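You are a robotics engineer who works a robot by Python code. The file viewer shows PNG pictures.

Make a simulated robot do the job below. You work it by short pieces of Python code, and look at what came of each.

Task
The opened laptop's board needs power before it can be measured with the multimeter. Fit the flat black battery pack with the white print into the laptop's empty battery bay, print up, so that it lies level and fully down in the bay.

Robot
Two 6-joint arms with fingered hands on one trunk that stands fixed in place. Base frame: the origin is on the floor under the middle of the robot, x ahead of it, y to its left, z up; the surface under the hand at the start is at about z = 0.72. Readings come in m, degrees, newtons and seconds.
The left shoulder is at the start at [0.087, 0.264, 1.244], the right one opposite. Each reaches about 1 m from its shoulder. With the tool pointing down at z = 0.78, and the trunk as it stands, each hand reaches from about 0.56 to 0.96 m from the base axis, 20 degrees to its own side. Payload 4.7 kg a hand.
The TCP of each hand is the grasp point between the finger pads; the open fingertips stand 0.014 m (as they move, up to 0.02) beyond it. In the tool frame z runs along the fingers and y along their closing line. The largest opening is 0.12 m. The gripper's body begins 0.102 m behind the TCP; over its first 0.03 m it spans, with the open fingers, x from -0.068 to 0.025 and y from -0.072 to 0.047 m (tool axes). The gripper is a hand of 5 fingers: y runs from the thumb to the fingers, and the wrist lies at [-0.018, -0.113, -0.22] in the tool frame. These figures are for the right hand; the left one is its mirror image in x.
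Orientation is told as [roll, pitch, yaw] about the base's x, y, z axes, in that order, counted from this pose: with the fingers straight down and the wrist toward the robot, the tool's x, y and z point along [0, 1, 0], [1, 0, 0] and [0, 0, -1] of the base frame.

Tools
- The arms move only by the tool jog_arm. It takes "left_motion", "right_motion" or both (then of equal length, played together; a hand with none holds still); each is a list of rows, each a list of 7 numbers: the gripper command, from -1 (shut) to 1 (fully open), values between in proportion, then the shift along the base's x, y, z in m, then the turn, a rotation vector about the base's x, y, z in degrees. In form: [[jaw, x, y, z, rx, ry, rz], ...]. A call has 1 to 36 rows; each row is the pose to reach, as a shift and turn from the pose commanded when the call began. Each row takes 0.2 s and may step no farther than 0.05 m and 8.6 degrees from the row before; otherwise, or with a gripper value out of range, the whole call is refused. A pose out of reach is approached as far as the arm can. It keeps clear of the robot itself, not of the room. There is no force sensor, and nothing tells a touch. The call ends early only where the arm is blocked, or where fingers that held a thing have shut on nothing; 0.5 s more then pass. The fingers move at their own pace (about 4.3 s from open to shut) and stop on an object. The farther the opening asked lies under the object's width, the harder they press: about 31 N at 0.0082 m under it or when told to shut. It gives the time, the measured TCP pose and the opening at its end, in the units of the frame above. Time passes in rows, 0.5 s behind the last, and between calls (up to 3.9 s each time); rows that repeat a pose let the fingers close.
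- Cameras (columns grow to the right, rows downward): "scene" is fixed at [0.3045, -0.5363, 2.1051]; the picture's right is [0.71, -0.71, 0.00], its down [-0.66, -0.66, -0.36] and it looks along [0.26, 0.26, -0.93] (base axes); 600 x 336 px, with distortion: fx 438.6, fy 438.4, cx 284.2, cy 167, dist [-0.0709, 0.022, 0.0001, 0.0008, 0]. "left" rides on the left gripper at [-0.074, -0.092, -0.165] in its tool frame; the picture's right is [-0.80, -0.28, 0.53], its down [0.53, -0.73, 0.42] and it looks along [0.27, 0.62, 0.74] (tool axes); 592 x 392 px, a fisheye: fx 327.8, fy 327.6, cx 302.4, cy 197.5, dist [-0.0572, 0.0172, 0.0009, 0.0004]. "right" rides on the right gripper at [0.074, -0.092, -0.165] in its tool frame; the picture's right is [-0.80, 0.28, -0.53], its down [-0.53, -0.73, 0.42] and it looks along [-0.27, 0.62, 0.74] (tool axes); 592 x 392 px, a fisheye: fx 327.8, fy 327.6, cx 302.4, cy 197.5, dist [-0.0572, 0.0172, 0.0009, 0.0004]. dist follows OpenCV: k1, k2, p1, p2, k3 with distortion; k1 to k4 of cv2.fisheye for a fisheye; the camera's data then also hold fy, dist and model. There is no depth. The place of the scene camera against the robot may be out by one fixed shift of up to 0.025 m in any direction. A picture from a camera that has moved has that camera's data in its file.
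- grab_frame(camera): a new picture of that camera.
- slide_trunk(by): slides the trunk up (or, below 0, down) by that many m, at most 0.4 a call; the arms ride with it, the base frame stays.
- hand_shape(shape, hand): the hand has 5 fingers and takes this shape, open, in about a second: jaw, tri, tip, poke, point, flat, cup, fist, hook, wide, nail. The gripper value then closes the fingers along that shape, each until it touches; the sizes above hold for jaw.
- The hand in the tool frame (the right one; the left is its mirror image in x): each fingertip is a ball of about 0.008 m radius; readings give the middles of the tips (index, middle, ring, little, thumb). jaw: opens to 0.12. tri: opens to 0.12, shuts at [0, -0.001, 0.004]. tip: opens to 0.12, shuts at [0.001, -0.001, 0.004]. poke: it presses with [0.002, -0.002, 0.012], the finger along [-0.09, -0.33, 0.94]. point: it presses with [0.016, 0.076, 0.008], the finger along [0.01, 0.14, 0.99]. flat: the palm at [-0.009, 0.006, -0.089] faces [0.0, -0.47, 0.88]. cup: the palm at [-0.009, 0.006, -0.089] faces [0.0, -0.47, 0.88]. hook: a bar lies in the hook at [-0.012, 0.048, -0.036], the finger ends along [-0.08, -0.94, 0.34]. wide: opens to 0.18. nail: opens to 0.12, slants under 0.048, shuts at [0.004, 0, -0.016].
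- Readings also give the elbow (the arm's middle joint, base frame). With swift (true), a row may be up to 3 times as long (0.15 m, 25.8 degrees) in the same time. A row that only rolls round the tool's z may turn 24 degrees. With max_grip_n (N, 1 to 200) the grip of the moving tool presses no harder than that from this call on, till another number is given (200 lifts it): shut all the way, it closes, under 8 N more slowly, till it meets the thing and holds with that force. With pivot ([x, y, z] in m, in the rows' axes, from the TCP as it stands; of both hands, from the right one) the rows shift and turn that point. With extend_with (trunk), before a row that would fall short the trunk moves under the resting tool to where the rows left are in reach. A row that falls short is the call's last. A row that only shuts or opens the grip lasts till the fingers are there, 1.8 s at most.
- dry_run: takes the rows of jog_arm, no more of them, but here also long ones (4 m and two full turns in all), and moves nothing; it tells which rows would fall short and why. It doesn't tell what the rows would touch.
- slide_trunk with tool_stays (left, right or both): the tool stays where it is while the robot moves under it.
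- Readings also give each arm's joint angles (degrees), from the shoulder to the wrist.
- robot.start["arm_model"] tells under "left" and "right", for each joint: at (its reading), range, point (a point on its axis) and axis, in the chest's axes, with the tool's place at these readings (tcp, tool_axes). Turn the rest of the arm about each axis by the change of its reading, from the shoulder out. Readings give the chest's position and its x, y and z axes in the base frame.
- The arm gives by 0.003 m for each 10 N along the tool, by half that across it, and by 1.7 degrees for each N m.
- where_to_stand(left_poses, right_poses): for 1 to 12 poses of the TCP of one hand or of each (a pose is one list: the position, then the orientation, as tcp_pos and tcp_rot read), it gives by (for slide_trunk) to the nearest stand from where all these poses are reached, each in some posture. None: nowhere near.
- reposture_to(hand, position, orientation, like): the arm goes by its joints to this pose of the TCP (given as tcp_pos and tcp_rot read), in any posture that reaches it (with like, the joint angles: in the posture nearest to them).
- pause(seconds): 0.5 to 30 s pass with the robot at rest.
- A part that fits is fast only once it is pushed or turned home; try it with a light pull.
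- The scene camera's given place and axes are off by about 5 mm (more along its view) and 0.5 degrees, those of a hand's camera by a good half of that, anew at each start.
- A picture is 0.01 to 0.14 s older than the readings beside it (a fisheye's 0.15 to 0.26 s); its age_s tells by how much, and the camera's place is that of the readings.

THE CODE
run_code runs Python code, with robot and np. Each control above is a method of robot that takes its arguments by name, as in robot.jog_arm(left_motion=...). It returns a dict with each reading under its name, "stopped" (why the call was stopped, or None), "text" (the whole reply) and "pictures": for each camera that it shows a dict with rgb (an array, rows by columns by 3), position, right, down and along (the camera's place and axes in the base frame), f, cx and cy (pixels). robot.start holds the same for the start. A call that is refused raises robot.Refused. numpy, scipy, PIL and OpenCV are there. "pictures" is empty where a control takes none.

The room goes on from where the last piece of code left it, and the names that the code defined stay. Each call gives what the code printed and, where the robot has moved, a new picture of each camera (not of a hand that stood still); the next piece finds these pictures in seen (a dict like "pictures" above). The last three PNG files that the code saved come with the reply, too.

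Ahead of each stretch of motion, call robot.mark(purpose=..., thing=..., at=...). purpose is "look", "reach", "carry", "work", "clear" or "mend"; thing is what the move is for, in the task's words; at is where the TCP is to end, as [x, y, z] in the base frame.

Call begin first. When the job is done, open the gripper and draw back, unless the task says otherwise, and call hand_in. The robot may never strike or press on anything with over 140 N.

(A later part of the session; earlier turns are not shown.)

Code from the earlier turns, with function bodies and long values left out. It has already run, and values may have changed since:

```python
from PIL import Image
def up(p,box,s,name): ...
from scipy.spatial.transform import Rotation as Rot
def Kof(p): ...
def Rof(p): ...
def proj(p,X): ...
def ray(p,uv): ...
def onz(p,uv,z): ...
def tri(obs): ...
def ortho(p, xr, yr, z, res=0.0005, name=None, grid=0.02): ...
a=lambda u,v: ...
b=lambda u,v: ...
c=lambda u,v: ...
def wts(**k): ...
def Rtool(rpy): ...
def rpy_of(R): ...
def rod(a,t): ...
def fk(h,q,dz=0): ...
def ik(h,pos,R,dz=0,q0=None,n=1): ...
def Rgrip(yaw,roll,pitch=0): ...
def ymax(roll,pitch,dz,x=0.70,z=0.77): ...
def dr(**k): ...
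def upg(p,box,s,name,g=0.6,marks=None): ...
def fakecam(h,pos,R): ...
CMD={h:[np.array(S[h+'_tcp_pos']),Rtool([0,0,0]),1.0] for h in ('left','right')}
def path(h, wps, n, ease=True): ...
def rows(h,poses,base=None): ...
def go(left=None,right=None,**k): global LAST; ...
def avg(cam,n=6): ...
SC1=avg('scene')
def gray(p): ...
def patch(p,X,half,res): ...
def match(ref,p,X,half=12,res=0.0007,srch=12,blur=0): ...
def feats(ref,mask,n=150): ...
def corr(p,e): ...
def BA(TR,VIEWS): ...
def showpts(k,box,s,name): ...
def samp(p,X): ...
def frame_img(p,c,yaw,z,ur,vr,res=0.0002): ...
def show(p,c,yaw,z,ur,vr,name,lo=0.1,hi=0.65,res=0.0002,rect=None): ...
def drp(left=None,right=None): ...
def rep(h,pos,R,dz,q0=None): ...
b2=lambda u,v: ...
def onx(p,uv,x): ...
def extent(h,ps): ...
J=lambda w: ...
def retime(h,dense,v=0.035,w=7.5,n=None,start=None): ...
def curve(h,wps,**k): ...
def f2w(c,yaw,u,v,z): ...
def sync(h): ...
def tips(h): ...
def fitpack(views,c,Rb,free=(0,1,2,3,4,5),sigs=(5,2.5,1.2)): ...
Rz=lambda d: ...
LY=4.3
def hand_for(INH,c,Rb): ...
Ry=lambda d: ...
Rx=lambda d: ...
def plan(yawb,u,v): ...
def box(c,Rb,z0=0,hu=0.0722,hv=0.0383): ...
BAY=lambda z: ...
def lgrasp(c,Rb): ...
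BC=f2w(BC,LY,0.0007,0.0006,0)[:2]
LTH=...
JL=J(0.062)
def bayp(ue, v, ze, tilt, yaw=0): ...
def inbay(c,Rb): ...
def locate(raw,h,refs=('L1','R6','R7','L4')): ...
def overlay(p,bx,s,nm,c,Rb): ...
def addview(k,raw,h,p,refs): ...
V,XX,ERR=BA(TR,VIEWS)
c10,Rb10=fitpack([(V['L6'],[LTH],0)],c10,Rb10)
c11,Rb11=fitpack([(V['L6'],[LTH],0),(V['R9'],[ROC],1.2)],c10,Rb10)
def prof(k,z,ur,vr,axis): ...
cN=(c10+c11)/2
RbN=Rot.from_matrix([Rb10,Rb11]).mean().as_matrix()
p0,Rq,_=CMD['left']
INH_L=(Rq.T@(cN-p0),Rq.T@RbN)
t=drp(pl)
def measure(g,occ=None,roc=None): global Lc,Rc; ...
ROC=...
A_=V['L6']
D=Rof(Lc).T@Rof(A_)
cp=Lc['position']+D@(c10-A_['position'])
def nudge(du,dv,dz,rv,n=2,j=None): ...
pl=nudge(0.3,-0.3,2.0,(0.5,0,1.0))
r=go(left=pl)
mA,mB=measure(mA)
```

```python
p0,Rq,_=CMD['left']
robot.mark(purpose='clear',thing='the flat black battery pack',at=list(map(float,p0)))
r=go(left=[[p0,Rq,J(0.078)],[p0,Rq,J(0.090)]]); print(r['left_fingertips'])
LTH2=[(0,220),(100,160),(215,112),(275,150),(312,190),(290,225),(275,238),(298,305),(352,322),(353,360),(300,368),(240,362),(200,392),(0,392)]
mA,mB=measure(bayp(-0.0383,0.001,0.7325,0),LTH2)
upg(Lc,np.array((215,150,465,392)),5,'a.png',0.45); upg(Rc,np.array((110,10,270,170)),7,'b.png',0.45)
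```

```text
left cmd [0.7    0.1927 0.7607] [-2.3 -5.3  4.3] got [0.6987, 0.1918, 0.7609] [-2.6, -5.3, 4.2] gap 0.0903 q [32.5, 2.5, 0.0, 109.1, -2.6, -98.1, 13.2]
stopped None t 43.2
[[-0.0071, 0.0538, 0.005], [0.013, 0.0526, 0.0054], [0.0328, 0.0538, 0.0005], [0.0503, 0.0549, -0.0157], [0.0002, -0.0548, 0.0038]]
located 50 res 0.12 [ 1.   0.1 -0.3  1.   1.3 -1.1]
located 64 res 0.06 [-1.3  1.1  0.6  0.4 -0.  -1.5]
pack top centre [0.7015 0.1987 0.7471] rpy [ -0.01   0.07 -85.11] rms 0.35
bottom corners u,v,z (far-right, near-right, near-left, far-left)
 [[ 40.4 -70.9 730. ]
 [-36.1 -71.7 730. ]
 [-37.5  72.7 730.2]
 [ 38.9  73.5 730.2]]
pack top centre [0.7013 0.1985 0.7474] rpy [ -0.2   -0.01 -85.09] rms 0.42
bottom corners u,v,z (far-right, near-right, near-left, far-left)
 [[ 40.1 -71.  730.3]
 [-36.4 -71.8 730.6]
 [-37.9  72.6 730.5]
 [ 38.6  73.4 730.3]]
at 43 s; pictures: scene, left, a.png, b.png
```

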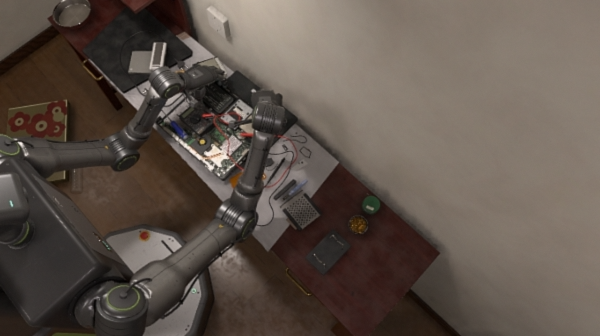

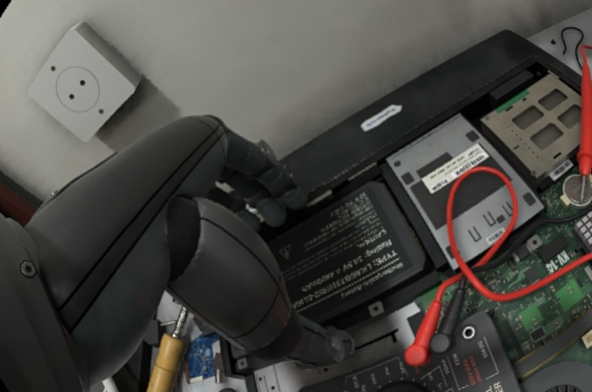

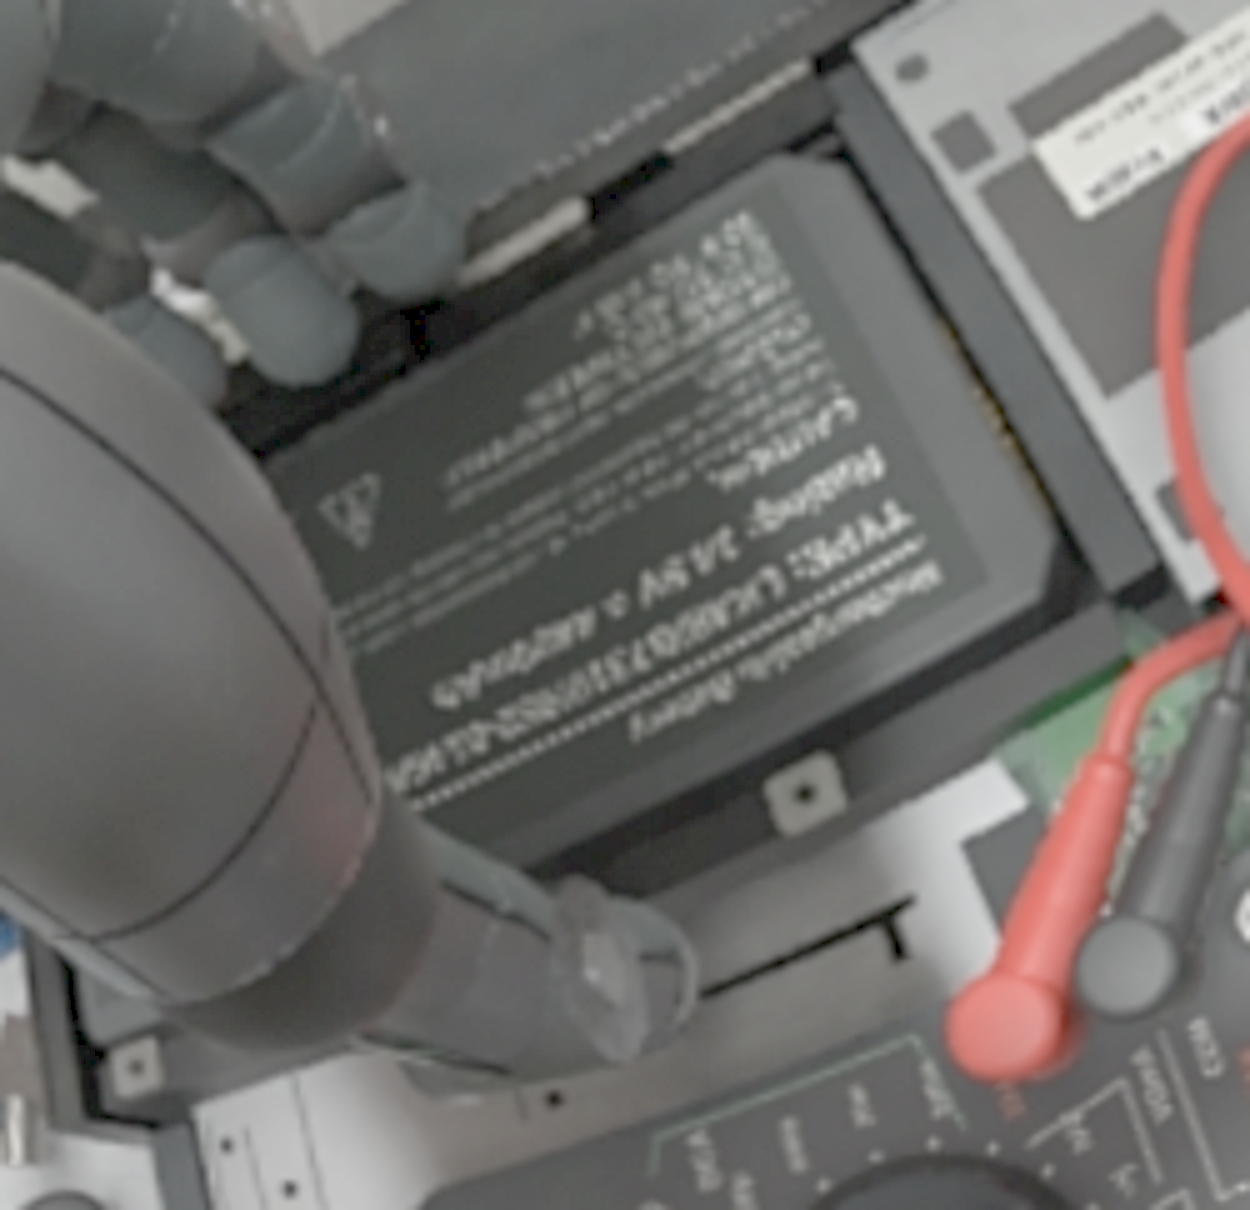

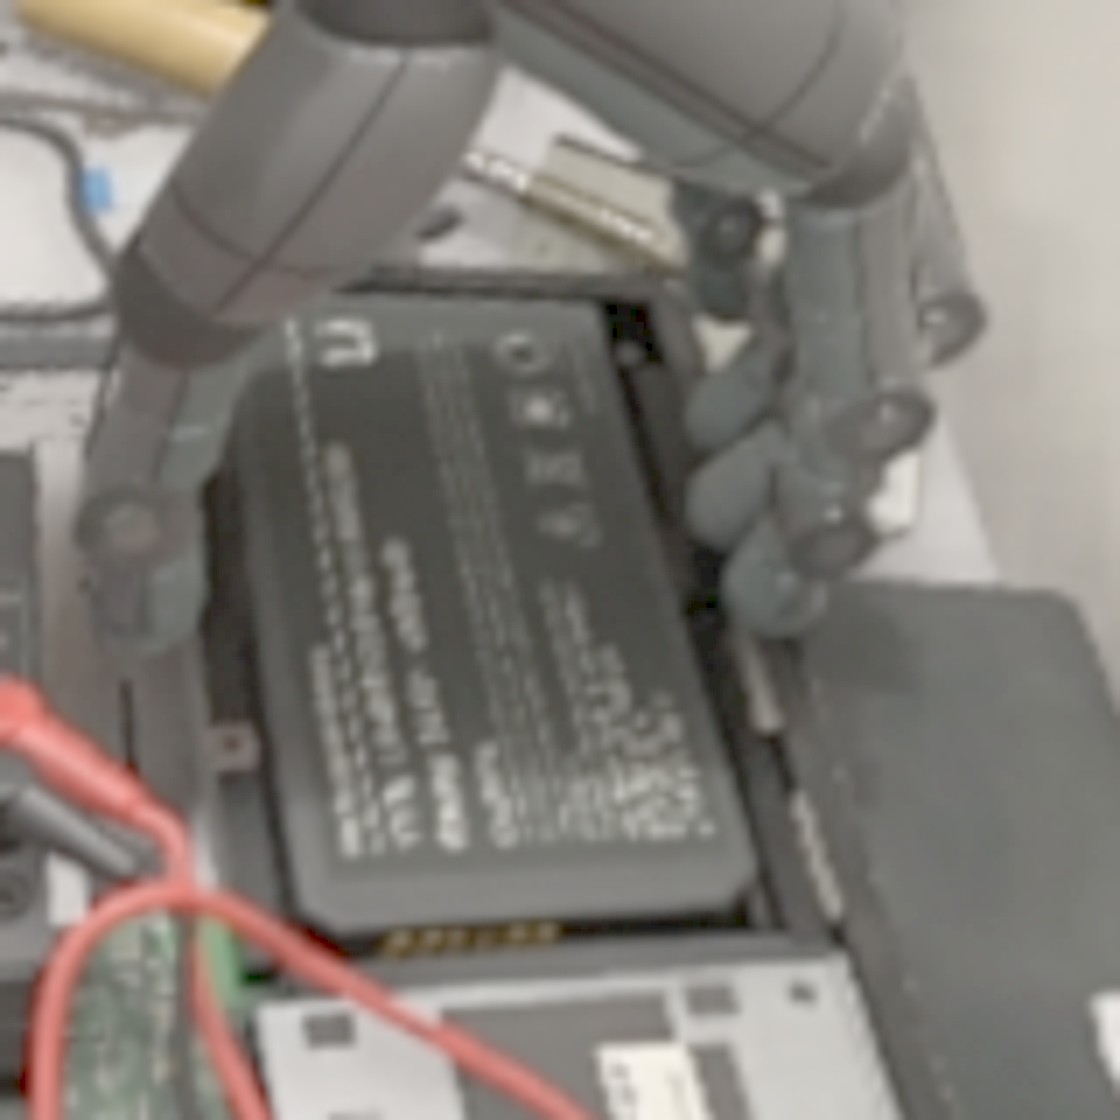

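```python
p0,Rq,j0=CMD['left']
pl=curve('left',[(p0+[0.002,0,0.055],Rq,j0),(p0+[0,0.02,0.11],Rgrip(-10,0),J(0.10)),((0.68,0.28,0.90),Rgrip(-35,0),1)],v=0.03)
print(extent('left',pl)); t=drp(pl); print(len(pl),t)
robot.mark(purpose='clear',thing='the flat black battery pack',at=[0.68,0.28,0.90])
if t.startswith('every'):
    r=go(left=pl)
    LTH3=[(0,220),(100,160),(215,112),(305,185),(280,225),(305,310),(362,355),(362,392),(0,392)]
    mA,mB=measure(mB,LTH3,[[(0,0),(1,0),(0,1)]])
    SE=avg('scene')
    Image.fromarray(np.vstack([SC1['rgb'][20:300,100:460],SE['rgb'][20:300,100:460]])).resize((1080,1680),Image.BICUBIC).save('a.png')
    upg(Rc,np.array((0,10,320,360)),3,'b.png',0.55)
```

```text
(array([0.5025, 0.0984, 0.7501]), array([0.795 , 0.4226, 1.12  ]))
9 every row is in reach
left cmd [0.68 0.28 0.9 ] [  0.   0. -35.] got [0.6807, 0.2806, 0.9005] [-0.5, -0.1, -35.0] gap 0.1155 q [45.4, 32.6, 0.0, 104.8, 52.8, -106.2, -1.4]
stopped None t 45.6
located 51 res 0.08 [ 0.8  0.2  0.   2.4 -0.5 -1.8]
located 64 res 0.09 [-0.1  0.7 -0.4 -0.9 -0.7 -1.1]
pack top centre [0.7014 0.1986 0.7473] rpy [ -0.1    0.02 -85.13] rms 0.33
bottom corners u,v,z (far-right, near-right, near-left, far-left)
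 [[ 40.2 -71.  730.2]
 [-36.3 -71.7 730.3]
 [-37.7  72.7 730.4]
 [ 38.8  73.4 730.2]]
pack top centre [0.7013 0.1986 0.7473] rpy [  0.05  -0.11 -85.17] rms 0.35
bottom corners u,v,z (far-right, near-right, near-left, far-left)
 [[ 40.2 -71.  730.5]
 [-36.3 -71.7 730.4]
 [-37.6  72.7 730.1]
 [ 38.9  73.4 730.2]]
at 46 s; pictures: scene, left, a.png, b.png
```

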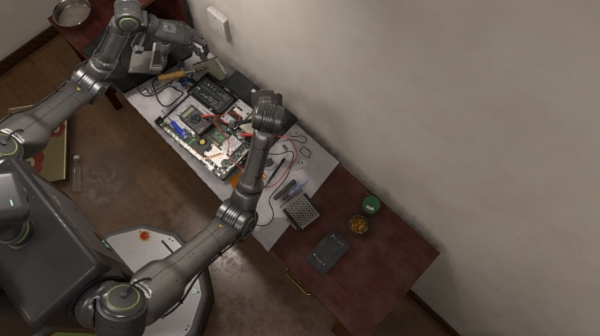

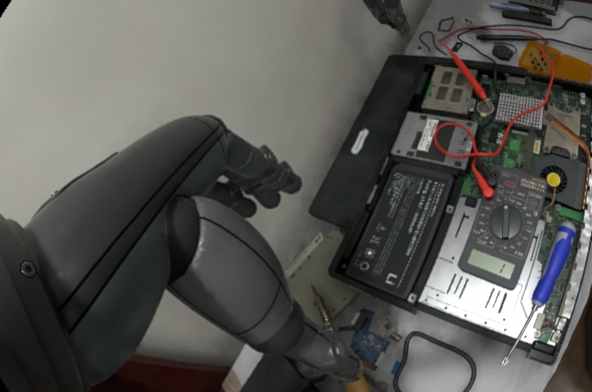

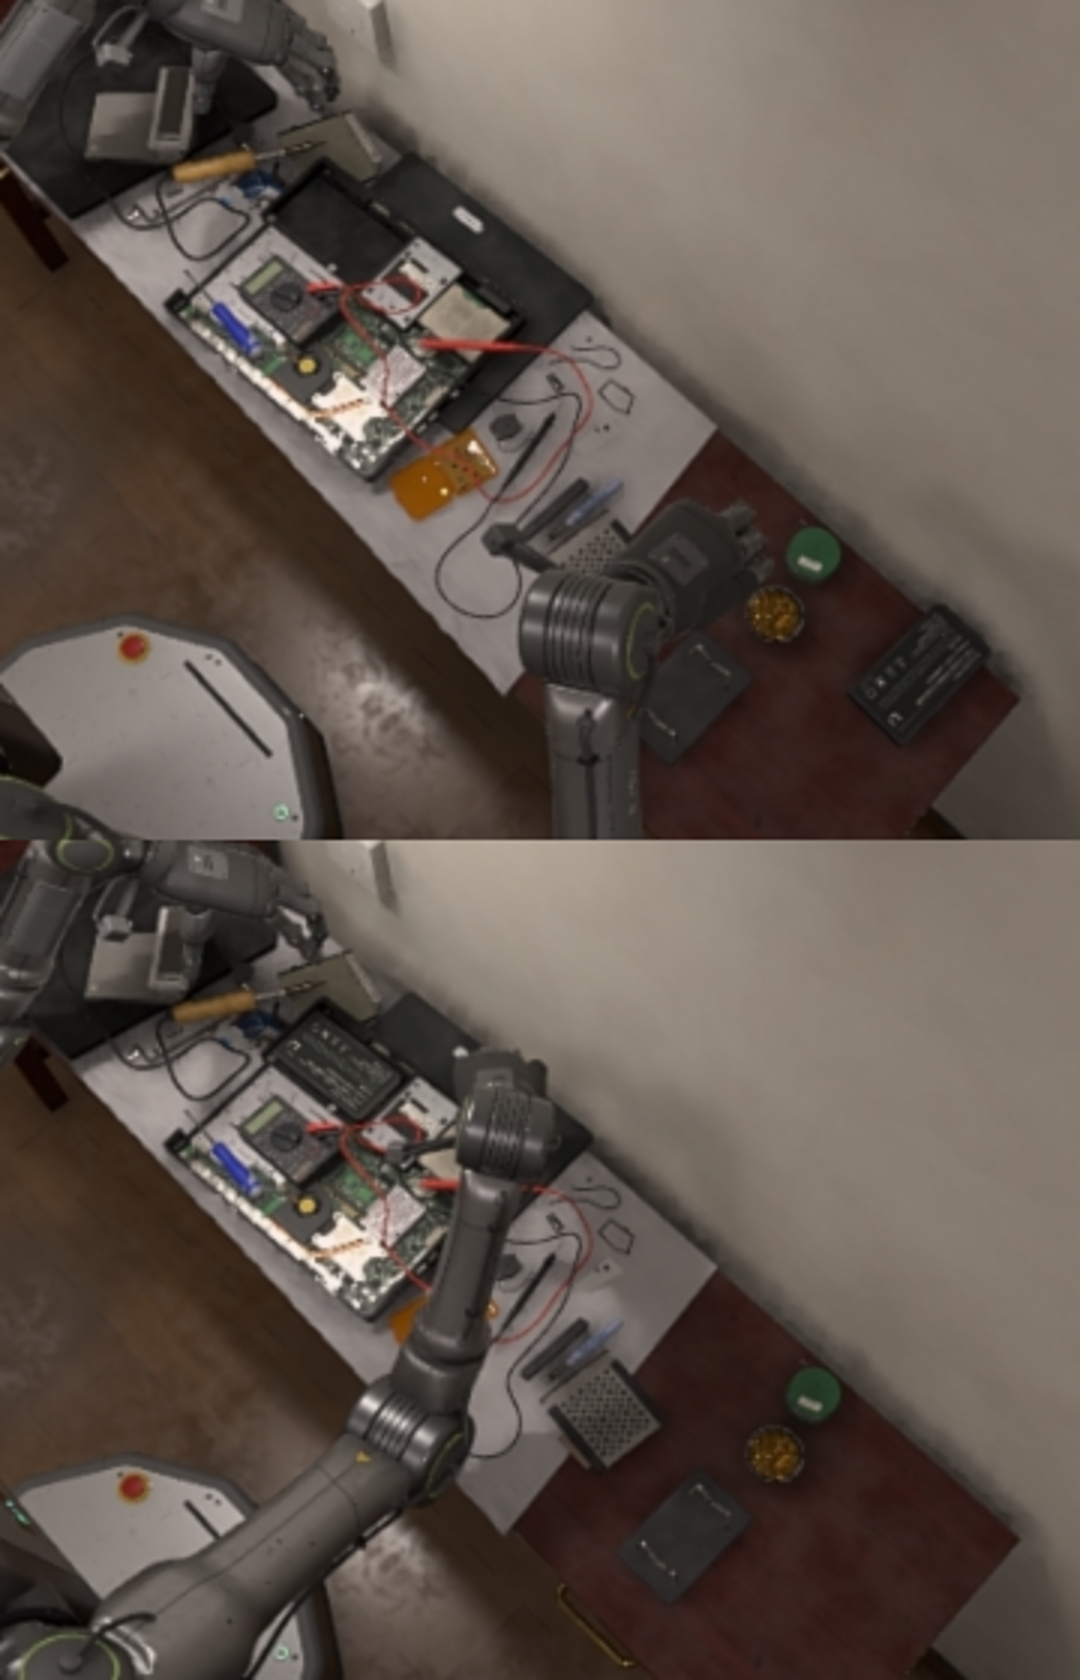

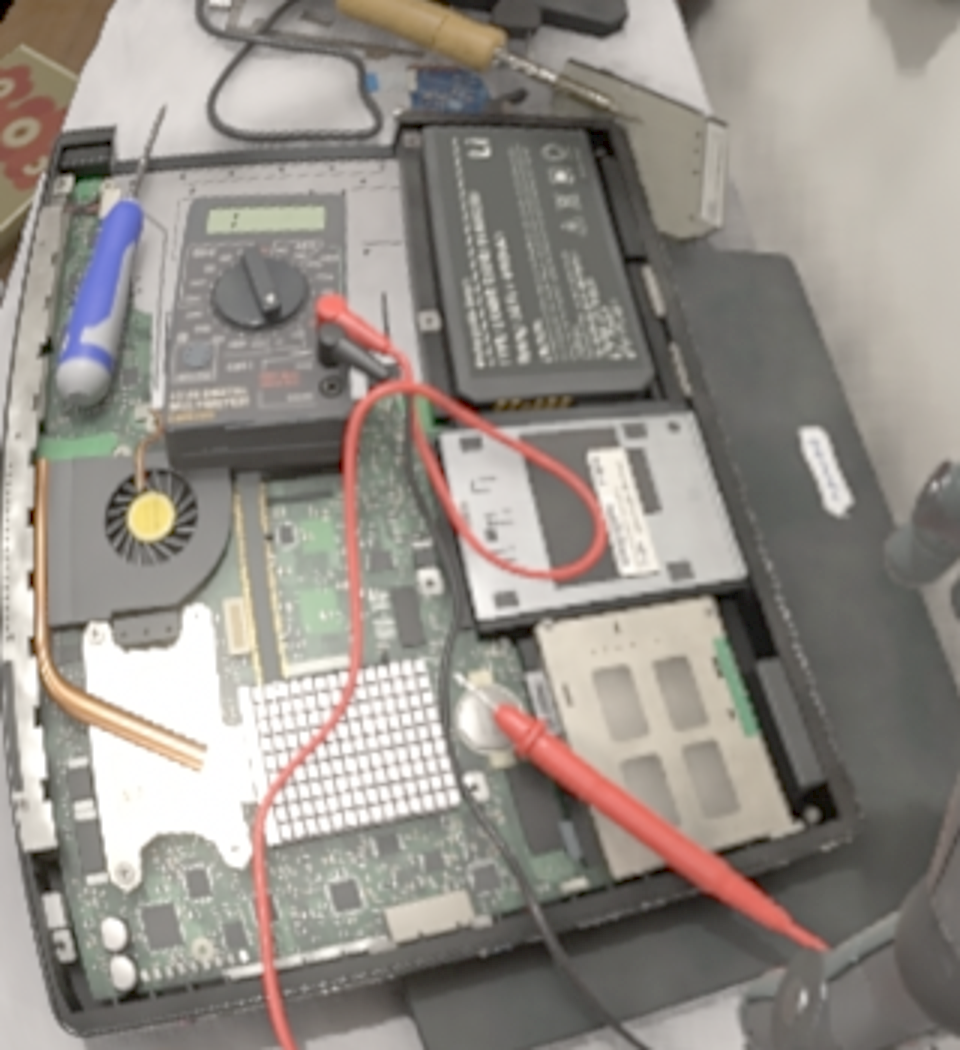

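Request:
hand_in()

```text
Handed in.
```

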